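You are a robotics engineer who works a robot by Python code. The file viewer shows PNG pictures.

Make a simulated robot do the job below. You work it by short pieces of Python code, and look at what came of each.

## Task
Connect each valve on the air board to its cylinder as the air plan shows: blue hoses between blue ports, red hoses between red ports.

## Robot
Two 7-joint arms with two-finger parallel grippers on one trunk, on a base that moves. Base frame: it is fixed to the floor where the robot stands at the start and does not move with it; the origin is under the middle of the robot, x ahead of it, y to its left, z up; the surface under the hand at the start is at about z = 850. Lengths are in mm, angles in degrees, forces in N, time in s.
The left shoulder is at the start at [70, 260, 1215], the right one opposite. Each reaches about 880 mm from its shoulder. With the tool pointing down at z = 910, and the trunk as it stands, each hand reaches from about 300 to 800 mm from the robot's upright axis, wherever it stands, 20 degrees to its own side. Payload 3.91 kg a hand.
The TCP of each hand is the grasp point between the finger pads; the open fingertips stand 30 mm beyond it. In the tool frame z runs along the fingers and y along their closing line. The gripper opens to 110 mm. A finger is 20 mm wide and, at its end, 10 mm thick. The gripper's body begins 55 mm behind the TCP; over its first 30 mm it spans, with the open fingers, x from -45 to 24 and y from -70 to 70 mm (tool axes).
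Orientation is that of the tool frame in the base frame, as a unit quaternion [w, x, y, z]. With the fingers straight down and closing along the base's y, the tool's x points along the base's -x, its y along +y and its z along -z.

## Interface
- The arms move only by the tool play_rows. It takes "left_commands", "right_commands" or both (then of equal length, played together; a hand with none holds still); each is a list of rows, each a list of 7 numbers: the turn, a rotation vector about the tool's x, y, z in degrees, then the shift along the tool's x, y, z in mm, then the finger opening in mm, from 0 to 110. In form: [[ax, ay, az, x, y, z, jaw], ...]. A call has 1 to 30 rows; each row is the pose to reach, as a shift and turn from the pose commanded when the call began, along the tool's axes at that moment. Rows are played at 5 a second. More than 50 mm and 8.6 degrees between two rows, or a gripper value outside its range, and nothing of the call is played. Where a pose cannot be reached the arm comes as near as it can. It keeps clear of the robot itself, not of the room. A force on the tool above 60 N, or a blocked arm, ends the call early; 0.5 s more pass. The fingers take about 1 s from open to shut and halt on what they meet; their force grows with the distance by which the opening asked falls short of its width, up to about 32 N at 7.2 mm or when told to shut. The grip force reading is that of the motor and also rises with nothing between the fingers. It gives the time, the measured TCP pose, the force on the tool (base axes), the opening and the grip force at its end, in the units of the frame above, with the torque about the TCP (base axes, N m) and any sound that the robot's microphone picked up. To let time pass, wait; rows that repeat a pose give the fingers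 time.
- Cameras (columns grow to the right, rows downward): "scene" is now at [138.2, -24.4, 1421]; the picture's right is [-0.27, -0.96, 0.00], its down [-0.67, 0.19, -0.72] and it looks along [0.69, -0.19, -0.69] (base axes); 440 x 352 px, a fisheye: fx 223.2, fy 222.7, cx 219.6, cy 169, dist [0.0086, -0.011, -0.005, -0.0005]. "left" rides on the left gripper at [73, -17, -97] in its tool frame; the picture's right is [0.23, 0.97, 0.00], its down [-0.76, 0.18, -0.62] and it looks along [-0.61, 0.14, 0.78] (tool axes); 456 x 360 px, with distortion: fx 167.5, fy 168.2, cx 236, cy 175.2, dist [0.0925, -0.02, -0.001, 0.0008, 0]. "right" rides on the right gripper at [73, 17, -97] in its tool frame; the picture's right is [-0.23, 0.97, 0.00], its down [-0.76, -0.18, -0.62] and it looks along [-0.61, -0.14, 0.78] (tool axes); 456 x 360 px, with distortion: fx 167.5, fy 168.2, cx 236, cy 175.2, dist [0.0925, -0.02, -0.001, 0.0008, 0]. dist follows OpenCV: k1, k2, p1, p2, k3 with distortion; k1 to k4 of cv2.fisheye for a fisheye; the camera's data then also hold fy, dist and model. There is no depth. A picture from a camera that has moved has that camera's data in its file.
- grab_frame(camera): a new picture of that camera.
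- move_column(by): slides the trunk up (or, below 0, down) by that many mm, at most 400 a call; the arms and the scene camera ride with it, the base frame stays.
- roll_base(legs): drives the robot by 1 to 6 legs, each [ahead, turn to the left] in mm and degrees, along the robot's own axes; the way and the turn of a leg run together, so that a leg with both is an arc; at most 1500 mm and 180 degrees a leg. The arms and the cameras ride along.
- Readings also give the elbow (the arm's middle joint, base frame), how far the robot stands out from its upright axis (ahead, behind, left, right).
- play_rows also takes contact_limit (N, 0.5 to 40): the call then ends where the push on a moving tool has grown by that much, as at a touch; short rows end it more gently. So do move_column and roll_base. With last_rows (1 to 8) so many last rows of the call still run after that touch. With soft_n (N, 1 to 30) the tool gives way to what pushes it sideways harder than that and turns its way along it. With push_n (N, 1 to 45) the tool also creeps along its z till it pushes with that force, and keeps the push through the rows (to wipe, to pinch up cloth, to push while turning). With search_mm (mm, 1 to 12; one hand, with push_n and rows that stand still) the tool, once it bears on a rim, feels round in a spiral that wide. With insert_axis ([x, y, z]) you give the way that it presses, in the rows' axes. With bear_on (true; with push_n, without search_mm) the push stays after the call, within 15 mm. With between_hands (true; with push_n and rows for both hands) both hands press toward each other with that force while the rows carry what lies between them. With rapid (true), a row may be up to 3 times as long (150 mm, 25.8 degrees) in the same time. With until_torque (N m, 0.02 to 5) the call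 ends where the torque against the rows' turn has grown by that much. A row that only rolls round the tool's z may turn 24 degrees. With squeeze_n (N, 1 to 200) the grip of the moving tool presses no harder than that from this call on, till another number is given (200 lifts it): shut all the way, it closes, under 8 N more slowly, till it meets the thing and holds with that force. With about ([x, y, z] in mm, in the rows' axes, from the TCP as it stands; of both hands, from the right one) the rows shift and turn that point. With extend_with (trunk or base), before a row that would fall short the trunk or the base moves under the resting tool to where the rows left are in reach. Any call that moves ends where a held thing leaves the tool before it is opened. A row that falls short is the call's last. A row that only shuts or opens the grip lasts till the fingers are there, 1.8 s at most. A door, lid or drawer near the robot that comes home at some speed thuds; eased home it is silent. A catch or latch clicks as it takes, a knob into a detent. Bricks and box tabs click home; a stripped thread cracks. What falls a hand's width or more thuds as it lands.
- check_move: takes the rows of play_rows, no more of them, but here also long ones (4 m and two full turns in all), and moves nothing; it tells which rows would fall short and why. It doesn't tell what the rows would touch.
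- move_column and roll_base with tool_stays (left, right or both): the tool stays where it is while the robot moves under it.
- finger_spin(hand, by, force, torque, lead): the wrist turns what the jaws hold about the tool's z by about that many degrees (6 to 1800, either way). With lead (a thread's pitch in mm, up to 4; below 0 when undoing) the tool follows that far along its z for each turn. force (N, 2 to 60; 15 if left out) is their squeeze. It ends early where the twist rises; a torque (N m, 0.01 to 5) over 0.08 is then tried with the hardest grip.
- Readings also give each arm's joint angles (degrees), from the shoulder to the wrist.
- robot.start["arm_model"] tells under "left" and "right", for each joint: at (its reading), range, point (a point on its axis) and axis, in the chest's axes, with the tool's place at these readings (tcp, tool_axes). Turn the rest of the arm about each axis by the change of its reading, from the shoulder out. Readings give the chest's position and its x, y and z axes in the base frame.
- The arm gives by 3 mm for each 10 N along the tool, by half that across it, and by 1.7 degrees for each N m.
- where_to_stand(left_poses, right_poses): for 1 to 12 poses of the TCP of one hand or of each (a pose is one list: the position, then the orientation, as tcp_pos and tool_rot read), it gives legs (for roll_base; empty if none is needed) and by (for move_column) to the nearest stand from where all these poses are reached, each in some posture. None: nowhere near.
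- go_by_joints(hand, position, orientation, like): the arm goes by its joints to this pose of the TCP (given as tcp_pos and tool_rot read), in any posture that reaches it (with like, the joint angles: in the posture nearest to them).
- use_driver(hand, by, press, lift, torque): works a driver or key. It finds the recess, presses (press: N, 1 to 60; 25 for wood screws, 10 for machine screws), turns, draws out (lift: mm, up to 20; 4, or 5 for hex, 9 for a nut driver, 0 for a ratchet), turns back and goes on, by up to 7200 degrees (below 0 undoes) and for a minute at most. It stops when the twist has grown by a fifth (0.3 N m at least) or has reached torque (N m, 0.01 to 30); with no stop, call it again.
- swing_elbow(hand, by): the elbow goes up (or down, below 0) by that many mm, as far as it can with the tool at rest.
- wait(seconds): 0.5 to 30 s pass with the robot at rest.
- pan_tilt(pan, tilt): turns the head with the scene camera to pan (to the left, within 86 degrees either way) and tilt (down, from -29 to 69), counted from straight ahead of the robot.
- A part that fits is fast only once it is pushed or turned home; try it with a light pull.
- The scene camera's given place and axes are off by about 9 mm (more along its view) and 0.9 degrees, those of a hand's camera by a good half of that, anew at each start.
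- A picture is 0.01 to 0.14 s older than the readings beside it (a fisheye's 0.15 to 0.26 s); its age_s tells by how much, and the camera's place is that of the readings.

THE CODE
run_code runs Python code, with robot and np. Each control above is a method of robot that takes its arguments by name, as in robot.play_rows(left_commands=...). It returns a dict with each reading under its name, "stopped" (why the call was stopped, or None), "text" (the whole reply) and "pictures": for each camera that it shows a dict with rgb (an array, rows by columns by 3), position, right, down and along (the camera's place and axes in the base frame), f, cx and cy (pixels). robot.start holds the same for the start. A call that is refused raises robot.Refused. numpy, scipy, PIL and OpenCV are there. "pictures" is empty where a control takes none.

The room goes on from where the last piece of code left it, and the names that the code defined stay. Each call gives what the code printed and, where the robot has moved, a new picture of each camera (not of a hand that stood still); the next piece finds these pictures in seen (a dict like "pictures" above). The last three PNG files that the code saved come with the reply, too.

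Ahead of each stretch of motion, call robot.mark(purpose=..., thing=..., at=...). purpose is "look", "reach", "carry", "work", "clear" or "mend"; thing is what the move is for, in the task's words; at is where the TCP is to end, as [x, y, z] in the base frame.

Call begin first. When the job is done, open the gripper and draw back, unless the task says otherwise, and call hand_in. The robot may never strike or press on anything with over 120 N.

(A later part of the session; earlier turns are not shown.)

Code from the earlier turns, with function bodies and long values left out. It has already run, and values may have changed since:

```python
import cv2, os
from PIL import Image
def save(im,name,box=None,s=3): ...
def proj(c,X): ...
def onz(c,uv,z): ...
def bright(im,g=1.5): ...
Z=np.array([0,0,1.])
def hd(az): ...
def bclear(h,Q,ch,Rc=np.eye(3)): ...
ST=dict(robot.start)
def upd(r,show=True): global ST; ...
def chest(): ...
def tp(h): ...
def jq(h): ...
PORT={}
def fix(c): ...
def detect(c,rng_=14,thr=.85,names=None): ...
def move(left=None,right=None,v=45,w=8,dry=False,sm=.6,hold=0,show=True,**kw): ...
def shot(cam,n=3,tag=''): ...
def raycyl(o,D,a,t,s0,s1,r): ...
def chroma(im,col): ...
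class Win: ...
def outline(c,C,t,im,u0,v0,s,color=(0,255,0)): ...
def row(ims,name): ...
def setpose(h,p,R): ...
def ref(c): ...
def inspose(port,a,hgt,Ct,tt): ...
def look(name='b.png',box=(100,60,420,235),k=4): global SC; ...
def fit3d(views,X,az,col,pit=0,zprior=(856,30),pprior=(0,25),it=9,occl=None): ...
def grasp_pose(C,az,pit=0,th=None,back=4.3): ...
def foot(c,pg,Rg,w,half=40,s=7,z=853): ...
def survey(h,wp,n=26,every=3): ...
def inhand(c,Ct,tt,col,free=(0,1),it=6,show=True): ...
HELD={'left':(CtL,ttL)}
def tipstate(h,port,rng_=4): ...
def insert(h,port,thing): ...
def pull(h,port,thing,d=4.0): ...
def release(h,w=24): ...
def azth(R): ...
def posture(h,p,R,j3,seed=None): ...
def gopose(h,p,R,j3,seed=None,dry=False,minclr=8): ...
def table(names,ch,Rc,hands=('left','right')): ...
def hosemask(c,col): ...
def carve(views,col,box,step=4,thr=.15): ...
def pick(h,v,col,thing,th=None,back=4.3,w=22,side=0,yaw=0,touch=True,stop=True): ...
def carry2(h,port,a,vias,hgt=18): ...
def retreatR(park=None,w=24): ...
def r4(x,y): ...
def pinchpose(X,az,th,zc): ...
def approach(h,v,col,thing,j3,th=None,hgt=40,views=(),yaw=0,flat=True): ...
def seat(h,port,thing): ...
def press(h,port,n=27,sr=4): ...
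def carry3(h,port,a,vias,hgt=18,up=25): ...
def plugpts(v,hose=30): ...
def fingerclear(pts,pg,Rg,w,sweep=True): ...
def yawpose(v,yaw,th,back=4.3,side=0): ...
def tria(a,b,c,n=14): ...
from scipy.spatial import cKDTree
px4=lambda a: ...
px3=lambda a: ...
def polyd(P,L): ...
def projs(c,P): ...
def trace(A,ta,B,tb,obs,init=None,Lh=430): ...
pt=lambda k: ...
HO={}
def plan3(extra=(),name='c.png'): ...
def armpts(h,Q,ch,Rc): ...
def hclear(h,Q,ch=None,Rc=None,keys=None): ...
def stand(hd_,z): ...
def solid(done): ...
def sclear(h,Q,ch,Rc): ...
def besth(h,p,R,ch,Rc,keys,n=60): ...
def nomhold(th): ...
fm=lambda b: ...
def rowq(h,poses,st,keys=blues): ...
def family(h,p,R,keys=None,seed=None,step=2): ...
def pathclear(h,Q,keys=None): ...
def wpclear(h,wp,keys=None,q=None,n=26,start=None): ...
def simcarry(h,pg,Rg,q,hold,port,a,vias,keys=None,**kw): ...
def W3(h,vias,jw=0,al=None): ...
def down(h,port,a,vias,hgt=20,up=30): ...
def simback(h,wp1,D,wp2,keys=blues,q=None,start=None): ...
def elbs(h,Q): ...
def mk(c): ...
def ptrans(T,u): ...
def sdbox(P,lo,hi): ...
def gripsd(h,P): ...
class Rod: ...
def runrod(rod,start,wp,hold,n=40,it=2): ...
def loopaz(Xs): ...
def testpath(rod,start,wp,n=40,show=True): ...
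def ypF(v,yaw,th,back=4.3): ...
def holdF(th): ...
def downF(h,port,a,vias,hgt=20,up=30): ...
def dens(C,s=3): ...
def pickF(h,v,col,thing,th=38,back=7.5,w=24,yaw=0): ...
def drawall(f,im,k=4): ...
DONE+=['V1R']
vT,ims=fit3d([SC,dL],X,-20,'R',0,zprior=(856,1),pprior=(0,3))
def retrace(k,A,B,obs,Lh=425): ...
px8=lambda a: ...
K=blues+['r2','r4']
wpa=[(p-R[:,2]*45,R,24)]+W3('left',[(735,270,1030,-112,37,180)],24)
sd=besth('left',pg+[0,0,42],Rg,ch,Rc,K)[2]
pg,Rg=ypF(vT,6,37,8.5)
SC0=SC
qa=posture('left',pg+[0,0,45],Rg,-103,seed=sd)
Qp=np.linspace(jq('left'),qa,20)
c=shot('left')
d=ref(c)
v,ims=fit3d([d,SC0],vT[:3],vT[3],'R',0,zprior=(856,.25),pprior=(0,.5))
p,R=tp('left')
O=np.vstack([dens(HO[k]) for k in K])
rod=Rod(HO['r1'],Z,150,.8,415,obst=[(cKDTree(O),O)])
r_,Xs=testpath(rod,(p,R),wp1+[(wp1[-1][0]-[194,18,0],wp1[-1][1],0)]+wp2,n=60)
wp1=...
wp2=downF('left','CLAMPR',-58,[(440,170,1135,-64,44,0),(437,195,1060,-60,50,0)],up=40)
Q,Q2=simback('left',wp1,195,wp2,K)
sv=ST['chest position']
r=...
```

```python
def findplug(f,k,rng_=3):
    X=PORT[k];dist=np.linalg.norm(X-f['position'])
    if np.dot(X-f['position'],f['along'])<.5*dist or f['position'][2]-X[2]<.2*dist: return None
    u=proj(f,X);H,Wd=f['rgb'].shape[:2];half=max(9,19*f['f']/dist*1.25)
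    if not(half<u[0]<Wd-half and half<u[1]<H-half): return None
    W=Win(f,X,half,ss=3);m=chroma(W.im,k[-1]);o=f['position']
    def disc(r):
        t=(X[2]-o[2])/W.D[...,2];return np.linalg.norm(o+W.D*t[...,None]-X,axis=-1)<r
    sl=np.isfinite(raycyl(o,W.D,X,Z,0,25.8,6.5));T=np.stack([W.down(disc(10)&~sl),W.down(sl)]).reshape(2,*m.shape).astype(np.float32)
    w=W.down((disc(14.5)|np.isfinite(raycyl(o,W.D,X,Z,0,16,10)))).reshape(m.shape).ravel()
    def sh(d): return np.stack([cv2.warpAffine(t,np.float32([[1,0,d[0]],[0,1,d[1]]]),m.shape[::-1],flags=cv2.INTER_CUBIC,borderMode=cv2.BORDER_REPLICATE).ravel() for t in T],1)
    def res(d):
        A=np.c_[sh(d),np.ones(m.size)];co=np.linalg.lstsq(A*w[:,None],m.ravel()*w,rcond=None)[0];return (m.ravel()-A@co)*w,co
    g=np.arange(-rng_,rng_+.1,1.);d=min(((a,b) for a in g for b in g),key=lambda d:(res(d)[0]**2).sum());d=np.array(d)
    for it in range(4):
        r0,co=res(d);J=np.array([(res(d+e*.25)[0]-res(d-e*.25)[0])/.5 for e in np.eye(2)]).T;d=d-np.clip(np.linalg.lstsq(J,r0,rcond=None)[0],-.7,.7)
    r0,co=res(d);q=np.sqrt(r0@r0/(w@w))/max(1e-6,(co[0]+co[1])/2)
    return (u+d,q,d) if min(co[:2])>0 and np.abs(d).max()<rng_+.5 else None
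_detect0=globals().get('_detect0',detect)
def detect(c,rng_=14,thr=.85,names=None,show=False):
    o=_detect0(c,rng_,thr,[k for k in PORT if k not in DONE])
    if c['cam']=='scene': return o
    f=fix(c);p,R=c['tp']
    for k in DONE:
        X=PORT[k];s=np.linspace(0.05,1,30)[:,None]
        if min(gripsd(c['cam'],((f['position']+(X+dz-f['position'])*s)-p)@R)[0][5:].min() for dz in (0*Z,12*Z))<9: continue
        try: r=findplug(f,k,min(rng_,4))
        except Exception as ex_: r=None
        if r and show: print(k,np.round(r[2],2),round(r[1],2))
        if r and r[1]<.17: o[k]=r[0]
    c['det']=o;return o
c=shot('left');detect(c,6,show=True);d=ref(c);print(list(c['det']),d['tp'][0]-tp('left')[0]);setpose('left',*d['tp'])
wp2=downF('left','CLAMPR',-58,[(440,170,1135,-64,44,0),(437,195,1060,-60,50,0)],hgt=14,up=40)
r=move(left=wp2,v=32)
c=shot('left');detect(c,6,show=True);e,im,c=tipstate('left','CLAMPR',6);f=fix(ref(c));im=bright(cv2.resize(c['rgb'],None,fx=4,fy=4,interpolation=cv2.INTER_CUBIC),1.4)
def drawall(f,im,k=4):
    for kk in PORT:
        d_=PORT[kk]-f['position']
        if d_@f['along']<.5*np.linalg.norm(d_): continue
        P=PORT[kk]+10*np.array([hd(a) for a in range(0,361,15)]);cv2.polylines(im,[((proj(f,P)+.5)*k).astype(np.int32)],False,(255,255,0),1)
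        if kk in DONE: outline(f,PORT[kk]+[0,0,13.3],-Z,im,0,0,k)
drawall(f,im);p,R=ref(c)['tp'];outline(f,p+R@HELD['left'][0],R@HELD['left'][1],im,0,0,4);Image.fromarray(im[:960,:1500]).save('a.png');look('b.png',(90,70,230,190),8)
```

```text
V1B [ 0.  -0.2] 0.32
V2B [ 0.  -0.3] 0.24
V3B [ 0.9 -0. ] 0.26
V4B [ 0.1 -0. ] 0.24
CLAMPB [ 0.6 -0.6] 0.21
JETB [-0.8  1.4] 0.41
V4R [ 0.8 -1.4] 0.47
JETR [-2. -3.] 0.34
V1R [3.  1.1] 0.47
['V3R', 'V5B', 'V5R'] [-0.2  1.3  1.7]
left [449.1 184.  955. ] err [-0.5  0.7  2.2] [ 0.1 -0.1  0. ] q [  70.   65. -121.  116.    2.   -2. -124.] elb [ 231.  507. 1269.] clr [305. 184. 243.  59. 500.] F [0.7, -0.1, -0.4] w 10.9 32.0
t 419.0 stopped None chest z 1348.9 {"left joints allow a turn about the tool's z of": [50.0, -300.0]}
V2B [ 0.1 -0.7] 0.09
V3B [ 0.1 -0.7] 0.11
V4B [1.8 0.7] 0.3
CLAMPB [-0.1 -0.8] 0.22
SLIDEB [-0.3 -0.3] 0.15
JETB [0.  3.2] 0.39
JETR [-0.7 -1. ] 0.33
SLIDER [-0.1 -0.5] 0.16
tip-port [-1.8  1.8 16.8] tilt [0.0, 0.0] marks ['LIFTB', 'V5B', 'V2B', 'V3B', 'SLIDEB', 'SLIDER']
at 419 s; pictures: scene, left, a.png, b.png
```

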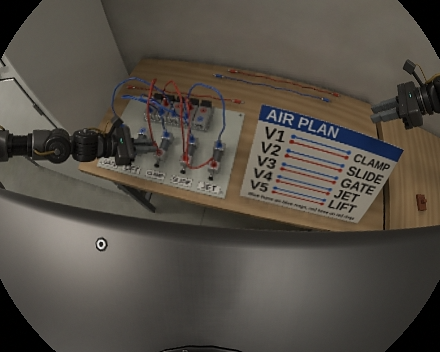

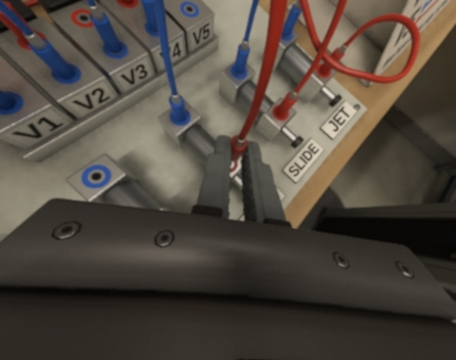

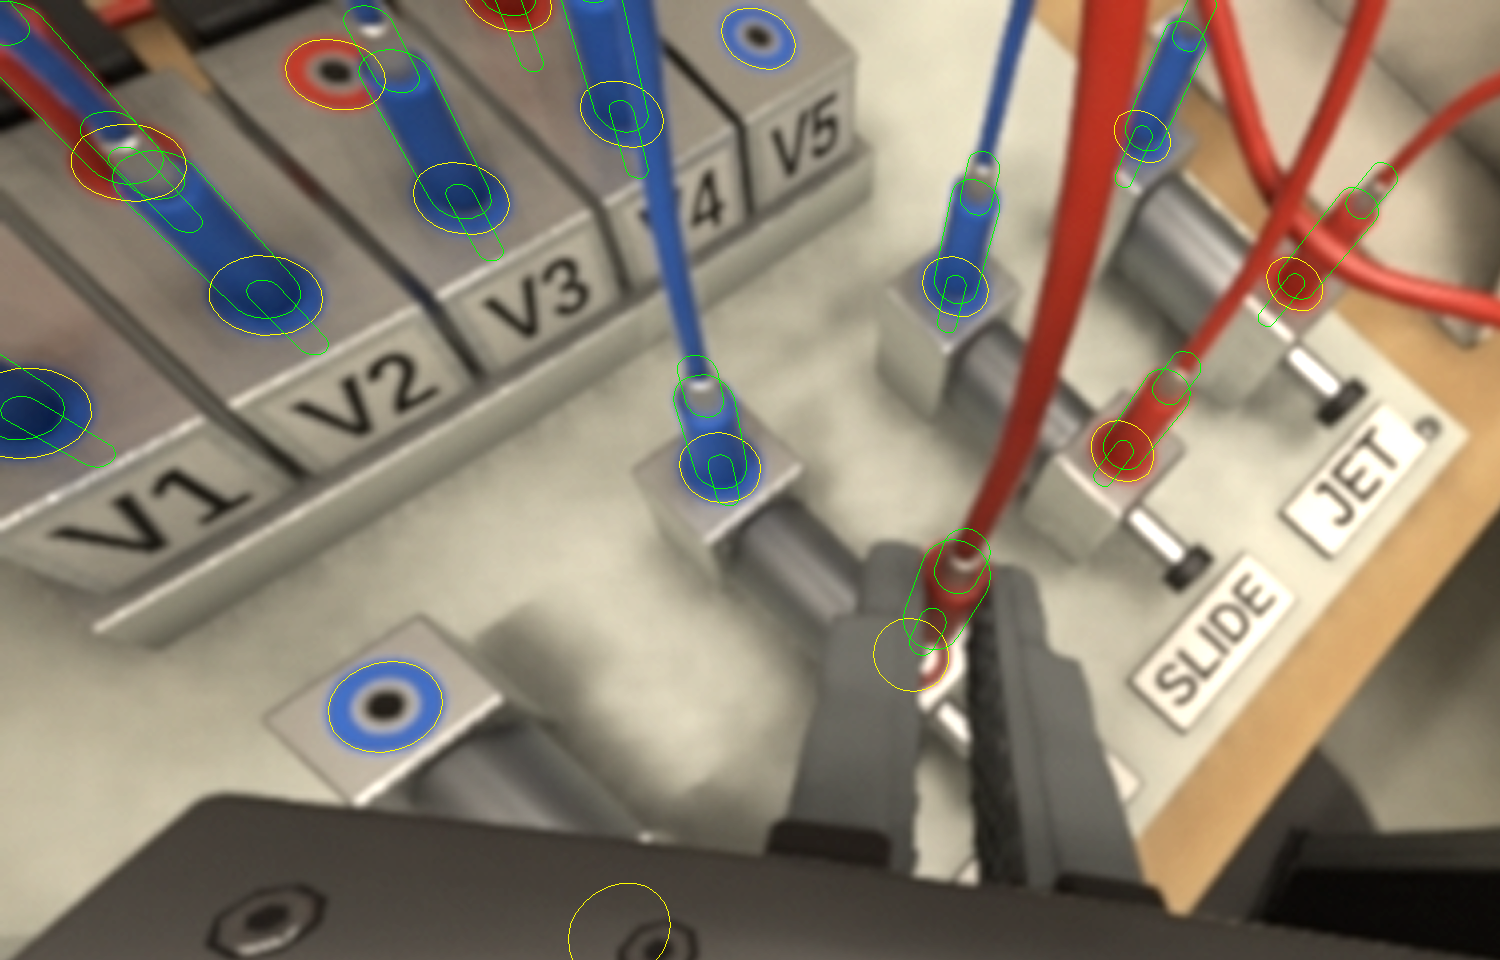

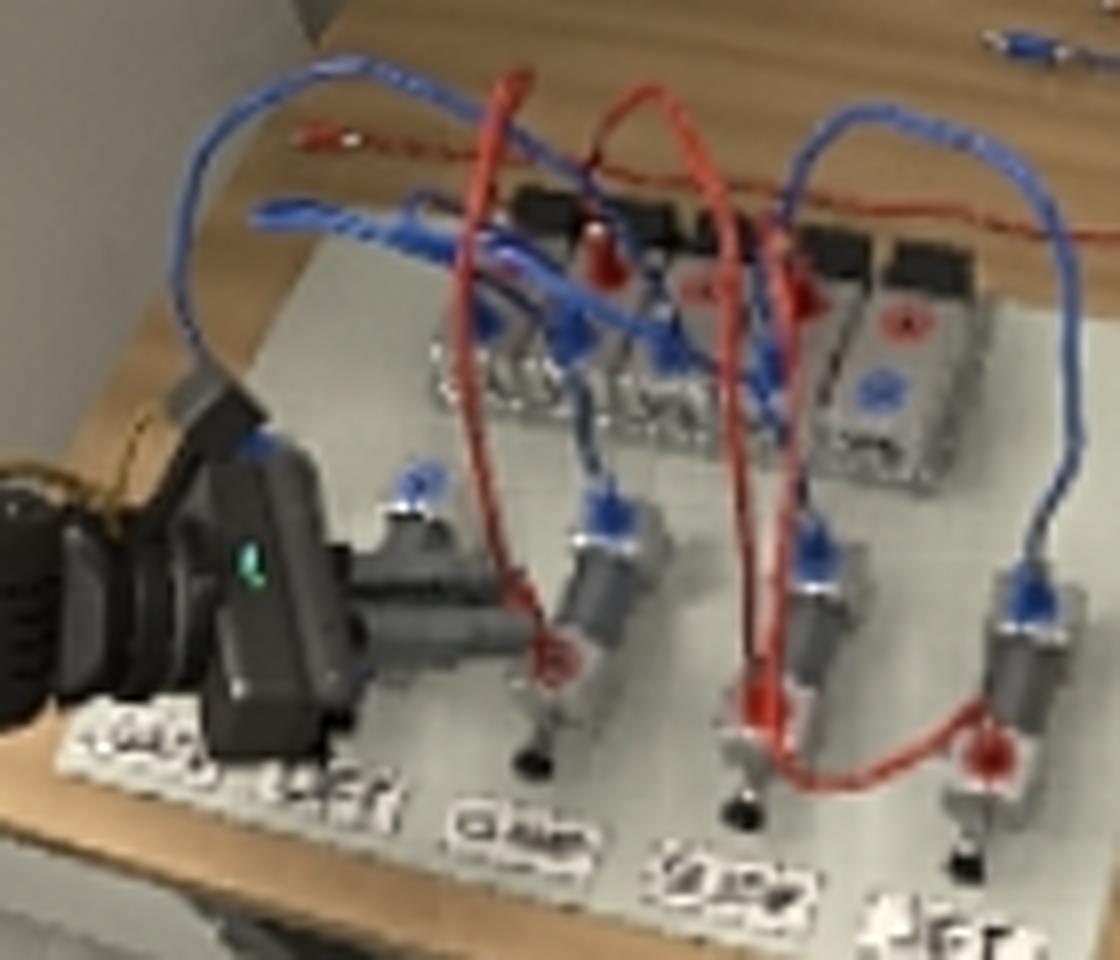

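```python
ok=seat('left','CLAMPR','red hose of V1')
```

```text
tip-port [-1.8  1.8 16.9] tilt [0.0, 0.0] marks ['LIFTB', 'V5B', 'V2B', 'V3B', 'SLIDEB', 'SLIDER']
tip-port [ 0.8 -1.8  2.2] tilt [0.0, 0.0] marks ['LIFTB', 'V2B', 'V3B', 'SLIDEB', 'SLIDER']
{'left_mean force': [-0.95, 2.24, 8.13], 'right_mean force': [-0.13, -0.08, 0.1], 'the left tool went since the first touch': [-0.2, 1.4, -8.4], 'heard': 'snap'} | stopped in row 3 (left hand): it sank and bears again, or is held from two sides; the commanded pose is now the measured one 426.1 [-3.3, -0.9, 5.0] 10.9
tip-port [  0.4  -0.5 -12.8] tilt [0.03, -0.07] marks ['LIFTB', 'V2B', 'V3B', 'CLAMPB', 'SLIDEB', 'SLIDER']
pull [-1.11, -1.96, -6.72] [-1.9, -2.2, -7.4] None None
tip-port [  0.4  -0.5 -12.7] tilt [0.02, -0.06] marks ['LIFTB', 'V2B', 'V3B', 'CLAMPB', 'SLIDEB', 'SLIDER']
holds
at 427 s; pictures: scene, left, a.png
```

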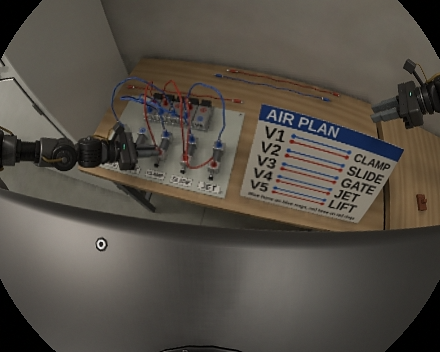

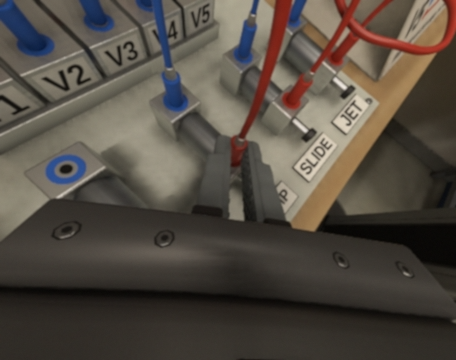

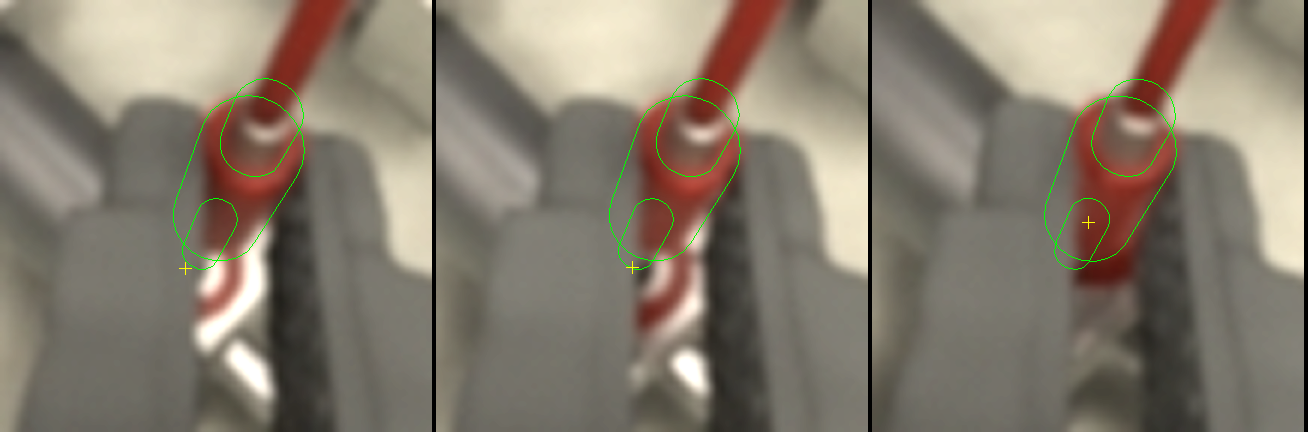

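```python
DONE+=['CLAMPR'];SOL=cKDTree(solid(DONE));HO['r1']=dens(r_.X,6)
p,R=tp('left')
wp=[(p-R[:,2]*45,R,24)]+W3('left',[(415,230,1040,-55,48,0),(430,225,1160,-52,38,10),(520,230,1195,-45,37,80),(585,240,1190,-40,37,180)],24)
Q,Ps=wpclear('left',wp);print(Q[::5].round());elbs('left',Q)
ch,Rc=chest();FW=(np.array([241,-85,ch[2]]),Rc);print('left after drive',bclear('left',Q[-1:],*FW)[0].round())
vb=np.array([889,42,856,86,0.]);K=list(HO)
for th in (53,45): print('B2L',th,''.join(fm(besth('right',*yawpose(vb,yaw,th),*FW,K)) for yaw in (0,-8,-16,-24)))
for th in (53,45): print('V5B',th,''.join(fm(besth('right',*inspose('V5B',a,-14,*nomhold(th)),*FW,K)) for a in (90,105,120,135,150)))
for xy in ((815,-255),(790,-200),(760,-170)):
    print(xy,''.join(fm(besth('left',*ypF(np.array([*xy,856,az,0.]),0,37,8),*FW,K)) for az in (-85,-70,-50,-30)))
for st,nm in ((FW,'fw'),((np.array([140,-94,ch[2]]),Rc),'mid'),((ch,Rc),'bk')):
  for th in (45,37):
    print('LIFTB',nm,th,''.join(fm(besth('left',*inspose('LIFTB',a+180,-14,*holdF(th)),*st,K)) for a in (-75,-60,-45,-30,-15)))
```

```text
ok  clr [324. 141. 228. 367.] so 49 jm [ 58.  67.  24.   6.  32. 109.  45.] {'b3': (76, 25), 'b1': (65, 0), 'b2': (93, 18), 'b4': (176, 0), 'r2': (109, 0), 'r4': (124, 0), 'r1': (28, 0)} of 26 q [ 107.   59. -103.  112.  -52.    3.  101.]
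[[  67.   66. -122.  113.    7.    4. -127.]
 [ 110.   76. -108.  138.  -49.   -0.  -70.]
 [ 112.   69. -107.  130.  -50.    1.  -24.]
 [ 112.   64. -106.  123.  -51.    3.   20.]
 [ 109.   62. -105.  118.  -50.    2.   63.]
 [ 107.   59. -103.  112.  -52.    3.  101.]]
   elbows [(238, 509, 1410, 165), (248, 505, 1409, 158), (257, 501, 1408, 151), (269, 495, 1406, 145), (279, 490, 1405, 140)]
left after drive [[367.   4. 299. 325. 175.]]
B2L 53    1 173  21 |   7 180  21 |  14 177  21 |  21 166  21 |
B2L 45    1 164  33 |   6 185  33 |  12 174  33 |  19 165  33 |
V5B 53   30  22  52 |  30  36  61 |  30  42  72 |  26  39  64 |  19  30  54 |
V5B 45   30  21  41 |  30  35  55 |  30  45  62 |  28  42  61 |  19  37  54 |
(815, -255)       .      |   7  26  38 |   8  25  38 |   4  12  38 |
(790, -200)   17  40  38 |  20  31  38 |  18  37  38 |  13  25  38 |
(760, -170)   25  25  38 |  26  31  38 |  23  29  38 |  16  27  38 |
LIFTB fw 45   21 -14   8 |  22 -17  11 |  17   3  22 |  12  13  42 |   8  15  46 |
LIFTB fw 37   24 -11  -4 |  27 -17   2 |  21   6  18 |  16  29  32 |  12  35  32 |
LIFTB mid 45   27 -14   8 |  30 -17  11 |  28   3  22 |  22  13  42 |  17  15  46 |
LIFTB mid 37   25 -11  -4 |  30 -17   2 |  30   6  18 |  26  29  32 |  21  35  32 |
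LIFTB bk 45   27 -14   8 |  30 -17  11 |  14   3  22 |  30  13  42 |  30  15  46 |
LIFTB bk 37   30 -11  -4 |  25 -17   2 |  30   6  18 |  30  29  32 |  30  35  32 |
at 427 s; pictures: none, as the robot has not moved
```

```python
for fin in ((585,185,1200,-25,37,150),(610,190,1200,-20,37,150),(610,200,1195,-35,37,180),(620,215,1195,-10,37,130)):
    wp=[(p-R[:,2]*45,R,24)]+W3('left',[(415,230,1040,-55,48,0),(432,215,1165,-52,38,10),(530,205,1198,(fin[3]-52)/2,37,80),fin],24)
    Q,Ps=wpclear('left',wp);print('   left after drive',bclear('left',Q[-1:],*FW)[0].round())
```

```text
ok  clr [278. 130. 225. 367.] so 48 jm [ 57.  67.  24.   5.  28. 103.  45.] {'b3': (90, 0), 'b1': (64, 0), 'b2': (82, 19), 'b4': (151, 25), 'r2': (107, 0), 'r4': (123, 0), 'r1': (27, 0)} of 26 q [ 111.   49. -105.  121.  -56.  -12.  100.]
   left after drive [[348.  37. 279. 325. 176.]]
ok  clr [278. 128. 225. 346.] so 48 jm [ 57.  67.  24.   4.  27. 102.  45.] {'b3': (90, 0), 'b1': (64, 0), 'b2': (83, 17), 'b4': (154, 25), 'r2': (108, 0), 'r4': (123, 0), 'r1': (28, 0)} of 26 q [ 110.   47. -105.  116.  -57.  -13.  102.]
   left after drive [[362.  48. 274. 325. 154.]]
ok  clr [299. 128. 224. 345.] so 50 jm [ 57.  67.  24.   5.  32. 109.  45.] {'b3': (86, 23), 'b1': (65, 0), 'b2': (83, 16), 'b4': (159, 25), 'r2': (109, 0), 'r4': (124, 0), 'r1': (28, 0)} of 26 q [ 107.   51. -102.  111.  -52.   -3.  111.]
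   left after drive [[367.  29. 285. 325. 153.]]
ok  clr [294. 129. 225. 338.] so 47 jm [56. 67. 24.  5. 25. 98. 45.] {'b3': (84, 23), 'b1': (64, 0), 'b2': (84, 15), 'b4': (168, 22), 'r2': (107, 0), 'r4': (122, 0), 'r1': (27, 0)} of 26 q [ 111.   46. -108.  114.  -59.  -17.   91.]
   left after drive [[367.  51. 272. 325. 146.]]
at 427 s; pictures: none, as the robot has not moved
```

```python
wp=[(p-R[:,2]*45,R,24)]+W3('left',[(415,232,1040,-58,48,0),(438,215,1165,-58,38,10),(535,205,1198,-42,37,80),(610,190,1200,-22,37,152)],24)
robot.mark(purpose='clear',thing='red hose in CLAMP',at=list(wp[1][0]))
release('left');r=move(left=wp)
look('a.png',(100,60,230,200),8);SCb=SC
pg,Rg=yawpose(vb,-14,53,back=3)
robot.mark(purpose='reach',thing='blue hose for V5, valve end',at=list(pg))
r=upd(robot.roll_base(legs=[[191,0]]),True)
look('b.png',(60,0,440,260),4);Lp=shot('left');Rp=shot('right');save(bright(Lp['rgb'],1.4),'c.png',None,3)
```

```text
open 24.0 [-1.2, -0.1, 0.1]
left [ 609.2  190.5 1199.2] err [-0.8  0.5 -0.8] [0.1 0.  0.2] q [ 108.   48. -103.  116.  -57.  -13.  101.] elb [ 334.  446. 1429.] clr [281. 128. 277. 327. 349.] F [0.1, 0.6, 0.8] w 24.0 0.0
t 434.3 stopped None chest z 1348.9 {"left joints allow a turn about the tool's z of": [280.0, -70.0]}
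left [ 795.1  207.2 1201. ] q [ 108.   48. -103.  116.  -57.  -13.  101.] elb [ 521.  462. 1430.] F [-0.4, -0.2, 0.7] w 24.0 0.0
right [ 711.7 -403.6 1189.3] q [  89.   75.  -74.  121.  -72.   18. -105.] elb [ 484. -685. 1353.] F [-0.6, -0.3, -0.3] w 25.0 0.1
t 436.5 stopped None chest [233.2, -85.2, 1349.7] [234.4, -86.4, 5.4]
at 436 s; pictures: scene, right, left, a.png, b.png, c.png
```

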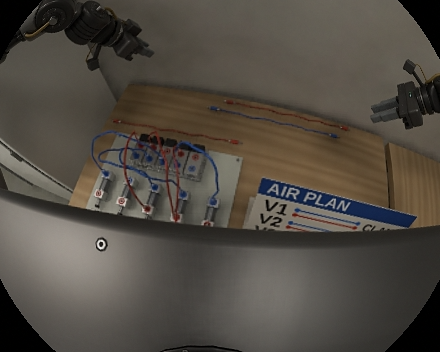

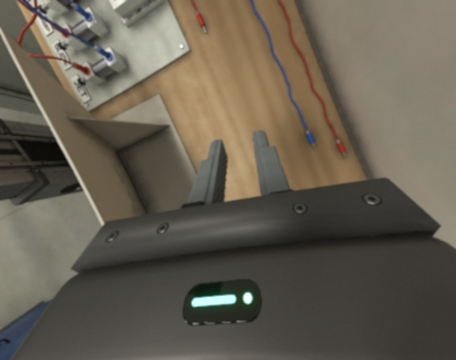

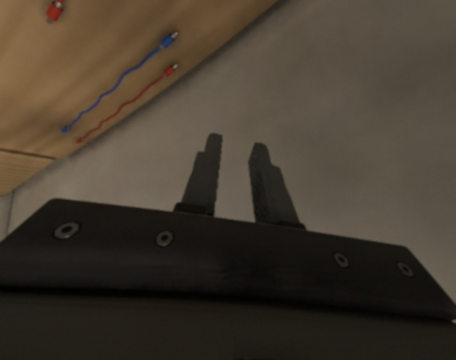

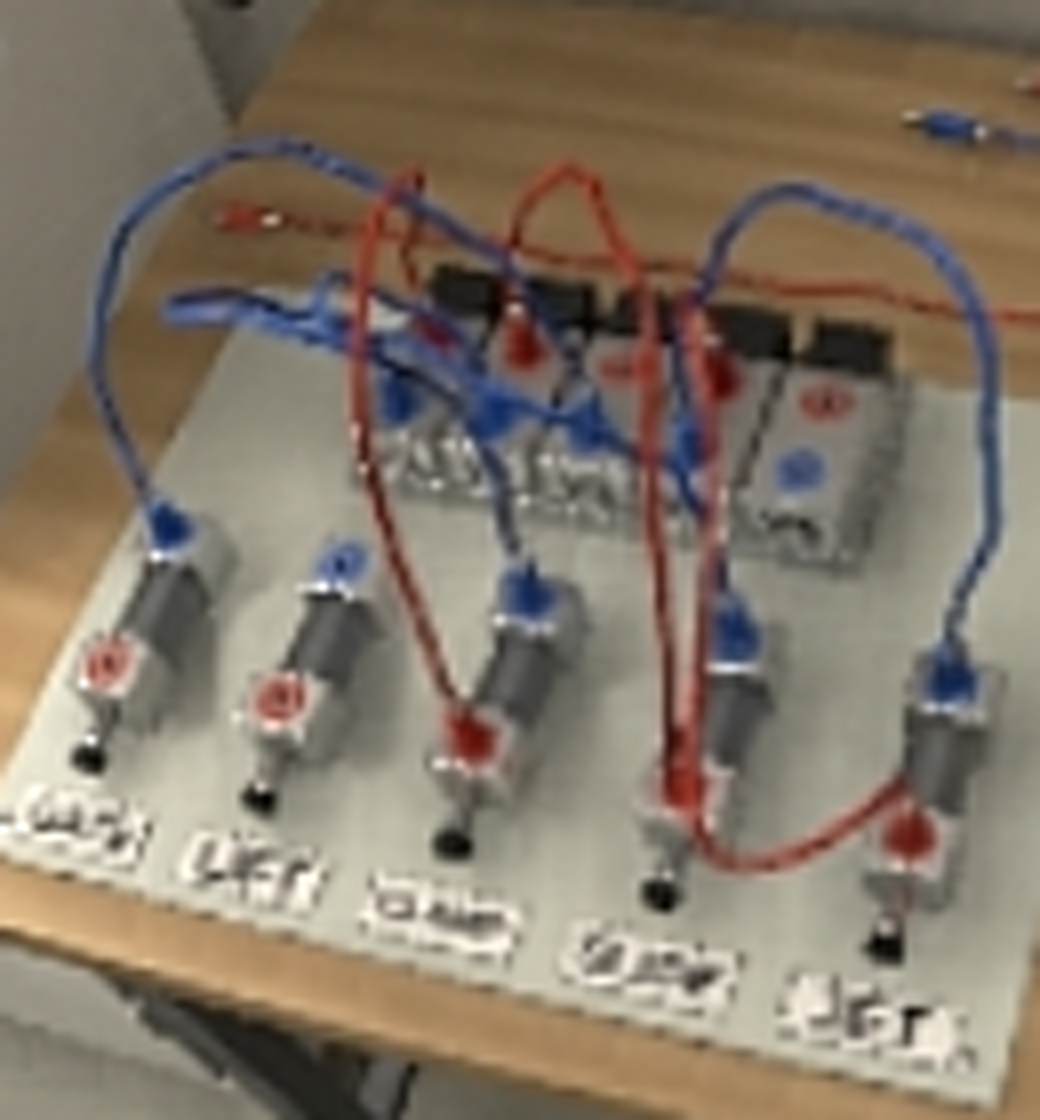

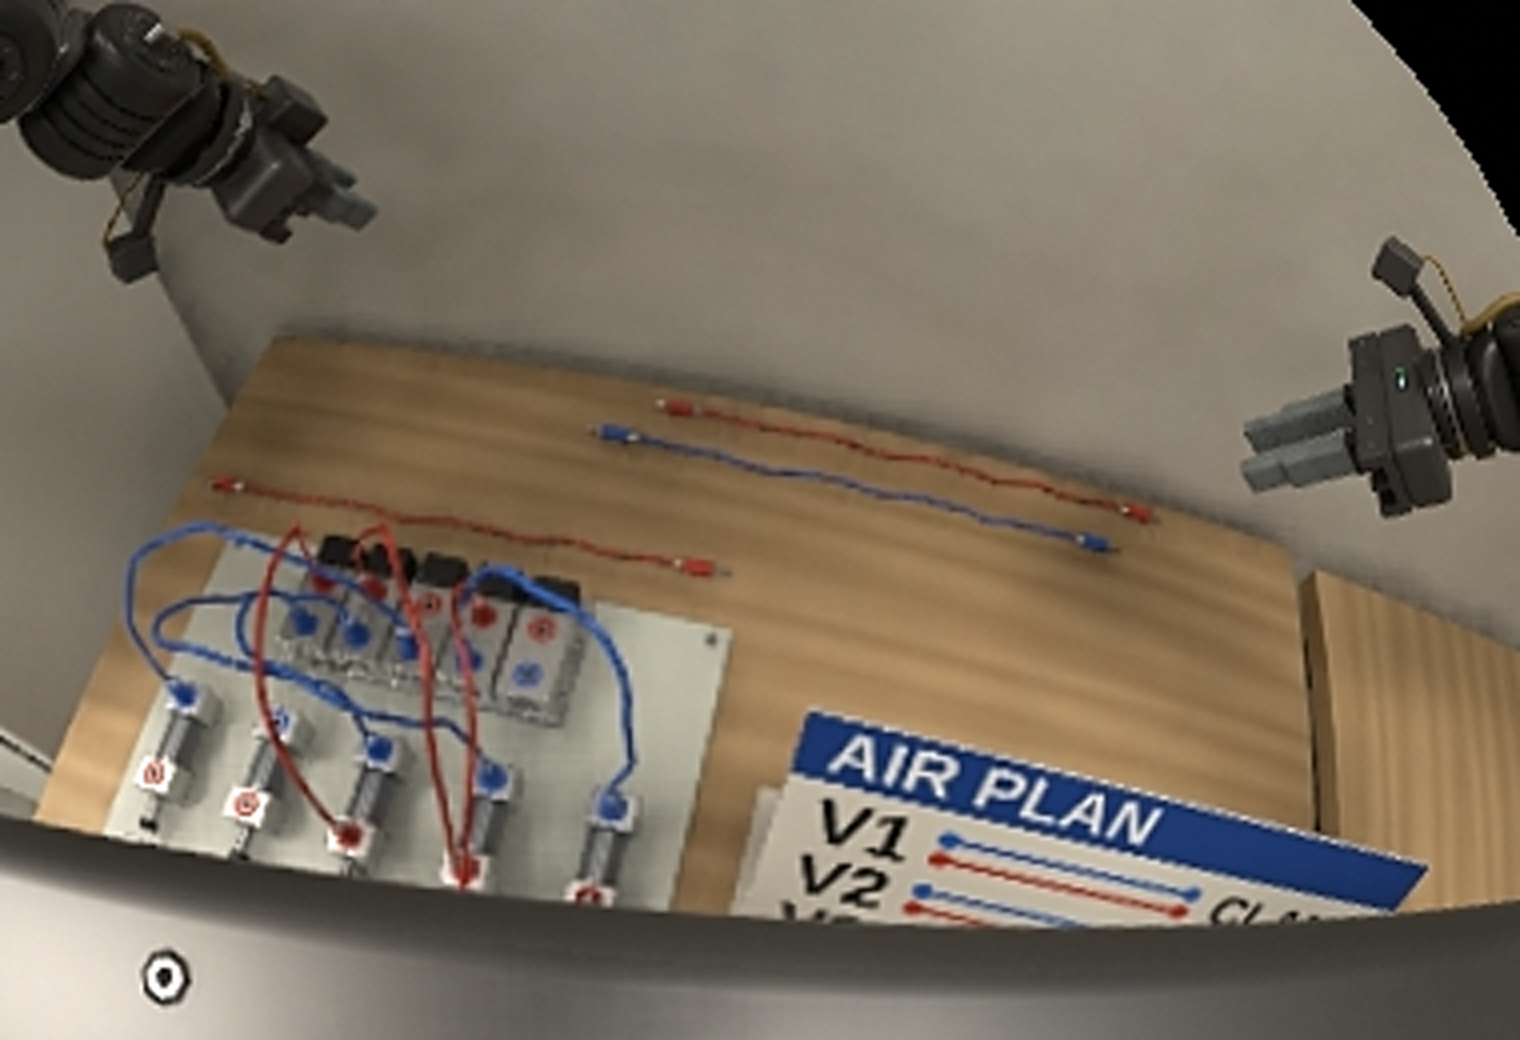

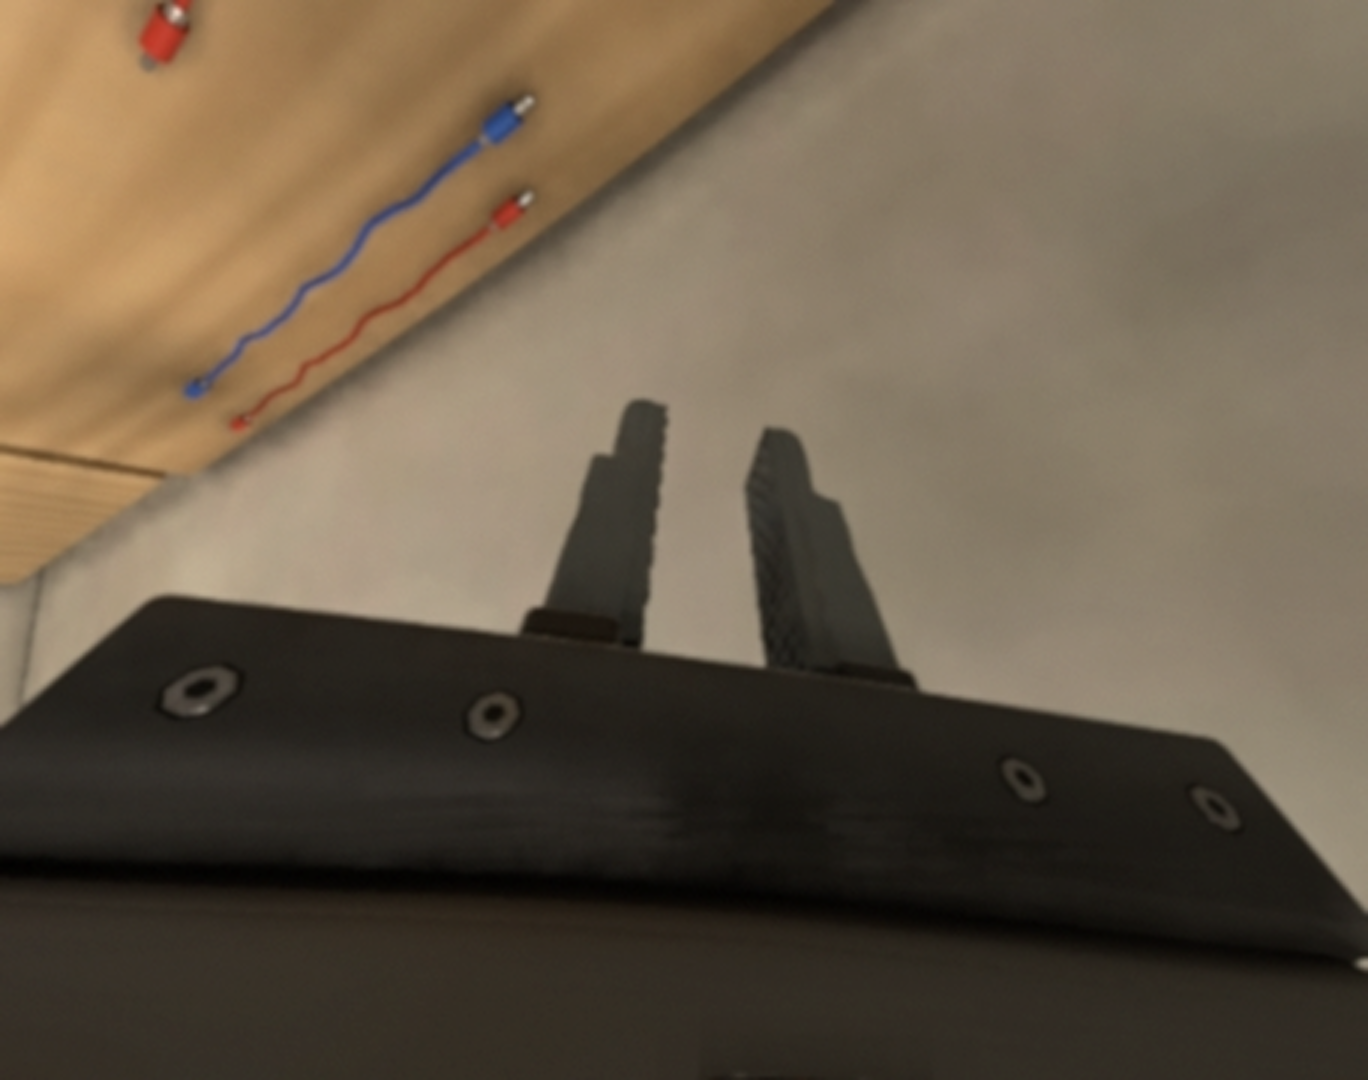

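```python
px8=lambda a:np.array(a,float)/8+[100-.44,60-.44]
retrace('r1','V1R','CLAMPR',[(SC,px4([(310,550),(298,528),(280,560),(262,610),(258,670),(270,730),(300,790),(330,822)])),(SCb,px8([(408,260),(415,175),(380,215),(358,300),(358,420),(385,550),(440,690)]))],Lh=420)
retrace('b2','V2B','SLIDEB',[(SC,px4([(330,605),(290,595),(250,595),(240,630),(260,665),(320,690),(375,718),(450,725),(478,750)])),(SCb,px8([(460,350),(400,300),(335,275),(315,320),(400,350),(500,400),(600,430),(680,480),(720,560)]))])
retrace('b1','V1B','CLAMPB',[(SC,px4([(280,600),(235,598),(195,600),(165,618),(157,640),(200,657),(270,672),(325,690),(360,720)])),(SCb,px8([(340,335),(280,305),(215,293),(168,312),(230,318),(320,335),(420,370),(480,440),(510,540)]))])
plan3()
X=onz(SC,px4((614,433)),856);vb,ims=fit3d([SC,Lp],X,86,'B',0,zprior=(856,.3),pprior=(0,.5))
X=onz(SC,px4((680,407)),856);v4,ims2=fit3d([SC,Lp],X,86,'R',0,zprior=(856,.3),pprior=(0,.5));row(ims+ims2,'a.png')
pg,Rg=yawpose(vb,-15,53,back=3);ch,Rc=chest();sd=besth('right',pg+[0,0,40],Rg,ch,Rc,K)[2]
for j3 in (-100,-115,-130):
    qa=posture('right',pg+[0,0,40],Rg,j3,seed=sd);pathclear('right',np.linspace(jq('right'),qa,20),['b4']);qg=wpclear('right',[(pg,Rg,24)],['b4'],q=qa,n=5,start=(pg+[0,0,40],Rg))[0][-1]
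    Q,Ps=simcarry('right',pg,Rg,qg,nomhold(53),'V5B',115,[(850,50,975,80,50,20),(790,95,1010,90,44,80),(730,140,1010,100,38,140),(690,95,1000,110,0,176),(640,45,990,115,0,180)],hgt=18,up=15)
```

```text
len 421 top [ 556.  189. 1080.] err [np.float64(0.3), np.float64(0.3)]
len 432 top [ 517.  177. 1080.] err [np.float64(0.5), np.float64(0.5)]
len 434 top [ 510.  223. 1095.] err [np.float64(0.4), np.float64(0.5)]
plug [889.   42.6 856.   84.4  -0.1] sd [0.2 0.3 0.3 0.5 0.5] fit [0.072, 0.059]
plug [930.8 -12.3 856.   86.9   0. ] sd [0.3 0.4 0.3 0.9 0.5] fit [0.073, 0.073]
  clr [ 62. 561. 171.  11.] so 61 jm [81. 32. 48. 23. 12. 96. 60.] {'b4': (206, 19)} of 20 q [  64.    9.  -99.   56.  -15.    5. -112.]
ok  clr [ 46. 561. 154.  29.] so 21 jm [106.  28.  46.  45.  69. 105.  58.] {'b4': (207, 0)} of 5 q [  61.    5. -101.   47.  -12.   10. -114.]
ok  clr [-14. 420. 122.  30.] so 36 jm [101.  16.  47.  49.   1.  94.  60.] {'b3': (77, 27), 'b1': (121, 30), 'b2': (69, 31), 'b4': (18, 27), 'r2': (54, 23), 'r4': (22, 27), 'r1': (89, 22)} of 32 q [ 45.   5. -60.  88. -79. -21.  41.]
  clr [ 78. 561. 176.  17.] so 61 jm [81. 30. 32. 23. 12. 96. 67.] {'b4': (206, 19)} of 20 q [  70.    7. -115.   57.   -4.    7.  -98.]
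ok  clr [ 58. 561. 158.  29.] so 21 jm [101.  27.  31.  45.  80. 104.  72.] {'b4': (207, 0)} of 5 q [  65.    4. -116.   47.   -2.   11. -100.]
ok  clr [ 23. 420. 150.  30.] so 36 jm [ 94.  18.  31.  50.  14. 102.  73.] {'b3': (77, 27), 'b1': (121, 30), 'b2': (69, 31), 'b4': (18, 27), 'r2': (54, 23), 'r4': (22, 27), 'r1': (89, 22)} of 32 q [ 54.   8. -75.  90. -67. -13.  46.]
  clr [ 92. 561. 176.  22.] so 61 jm [81. 27. 16. 23. 12. 96. 67.] {'b4': (206, 19)} of 20 q [  75.    4. -131.   57.    7.    6.  -85.]
ok  clr [ 68. 561. 159.  29.] so 21 jm [ 96.  24.  16.  45.  75. 104.  85.] {'b4': (207, 0)} of 5 q [  69.    1. -131.   47.    9.   11.  -87.]
ok  clr [ 58. 420. 161.  30.] so 36 jm [ 87.  19.  16.  49.  27. 105.  87.] {'b3': (77, 27), 'b1': (121, 30), 'b2': (69, 31), 'b4': (18, 27), 'r2': (54, 23), 'r4': (22, 27), 'r1': (89, 22)} of 32 q [ 63.   9. -90.  92. -54.  -7.  53.]
at 436 s; pictures: c.png, a.png
```

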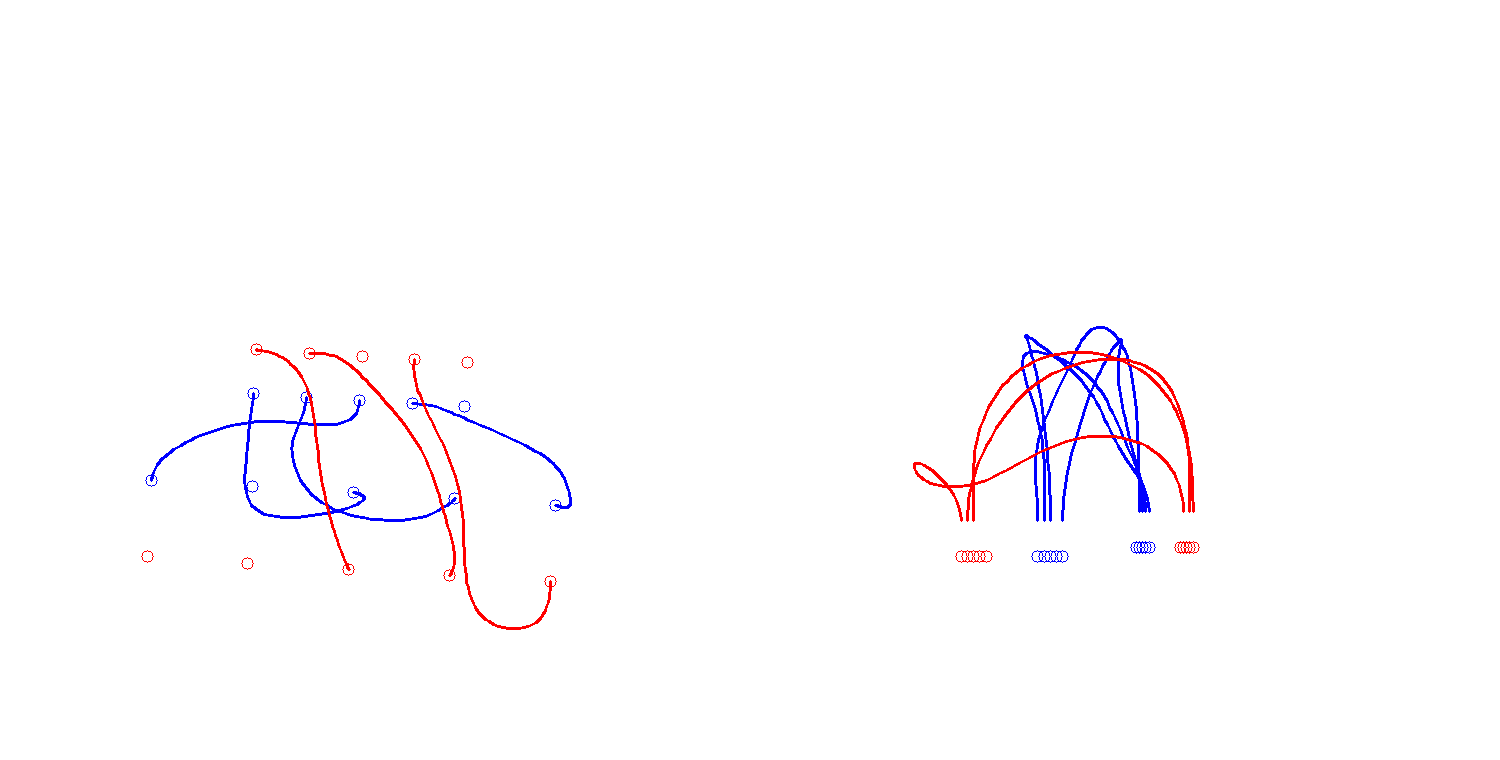

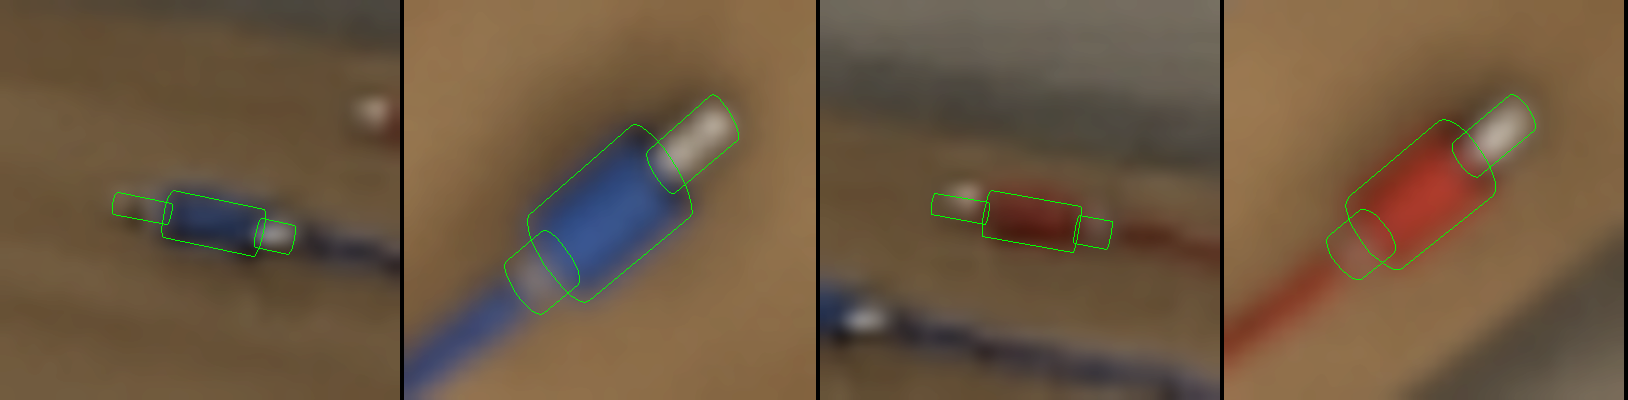

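```python
robot.mark(purpose='reach',thing='blue hose for V5, valve end',at=list(pg))
qa=posture('right',pg+[0,0,40],Rg,-135,seed=sd);Qp=np.linspace(jq('right'),qa,20);assert bclear('right',Qp,*chest())[0][:,4].min()>15
gopose('right',pg+[0,0,40],Rg,-135,seed=sd)
c=shot('right');detect(c,4);d=ref(c);setpose('right',*d['tp']);print(list(c['det']))
v,ims=fit3d([d],vb[:3],vb[3],'B',0,zprior=(856,.3),pprior=(0,.5))
pg,Rg=yawpose(v,-15,53,back=3);row(ims+[foot(d,pg,Rg,24,36,6)],'c.png')
```

```text
goto right [  76.    3. -136.   57.   11.    6.  -81.] elb [ 687. -301. 1238.] minclr [ 97. 561. 175. 110.  23.] path [[785.0, -306.0, 1131.0], [849.0, -188.0, 1025.0], [881.0, -77.0, 937.0]]
right [882.2  21.4 915.5] q [  76.    4. -133.   58.    9.    6.  -84.] elb [690.4, -308.8, 1233.6] F [0.0, -0.5, -0.4] t 439.6 None None
[]
plug [889.2  41.3 856.1  84.7  -0. ] sd [0.1 0.2 0.3 0.5 0.5] fit [0.066]
at 440 s; pictures: scene, right, c.png
```

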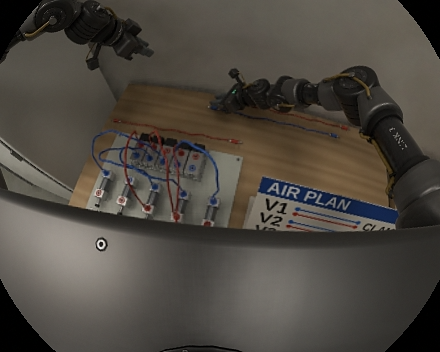

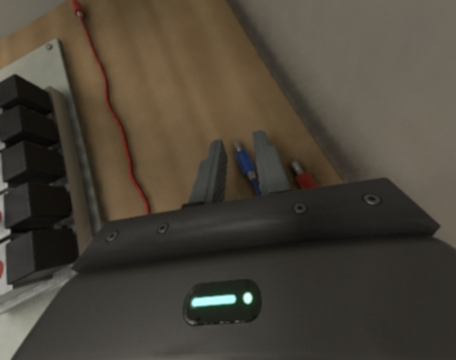

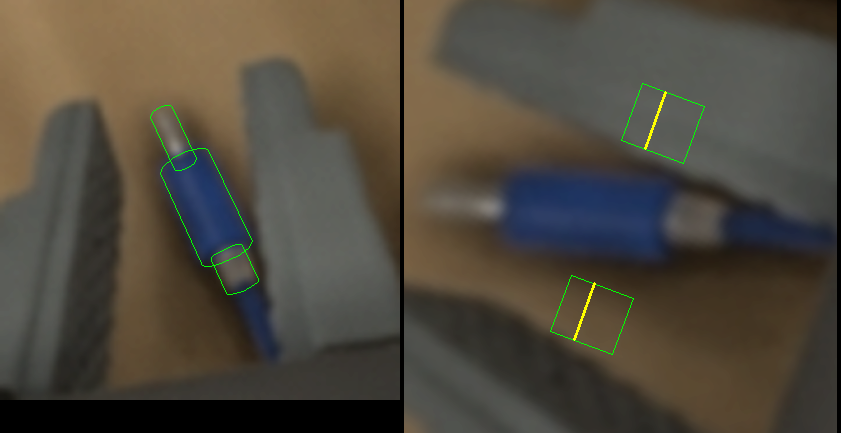

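```python
c2=pick('right',v,'B','blue hose for V5, valve end',th=53,back=2.5,w=24,yaw=-15)
def armdist(Q,h='right'):
    o='left' if h=='right' else 'right';ch,Rc=chest();W,r1=armpts(h,Q,ch,Rc);V,r2=armpts(o,jq(o)[None],ch,Rc)
    return (np.linalg.norm(W[:,:,None]-V[0],axis=3)-r1[:,None]-r2).min().round()
wp=carry3('right','V5B',125,[(850,55,975,80,50,20),(795,110,1010,90,44,80),(745,170,1015,100,38,140),(705,100,1000,115,0,176),(650,45,990,125,0,180)],hgt=18,up=15)
Q,Ps=wpclear('right',wp);print('other arm',armdist(Q))
```

```text
before descent, off by [-0.3  2.7 -1.9]
down, off by [-0.9 -0.2  0.6] no touch
right jaw 11.0 31.8 F [-0.9, -0.3, 2.7] None
depth off nominal -0.4
in hand: along 1.3 side -0.4 fit 0.07
held [-2.3 -0.4 30.6] alpha 37.3 finger corner to sleeve end 5.1
ok  clr [ 55. 391. 146.  31.] so 40 jm [ 91.  13.  24.  51.  15. 106.  79.] {'b3': (83, 22), 'b1': (120, 25), 'b2': (75, 25), 'b4': (31, 25), 'r2': (56, 18), 'r4': (28, 23), 'r1': (83, 18)} of 26 q [ 61.   6. -79.  89. -69.  -3.  43.]
other arm 69.0
at 443 s; pictures: scene, right, a.png
```

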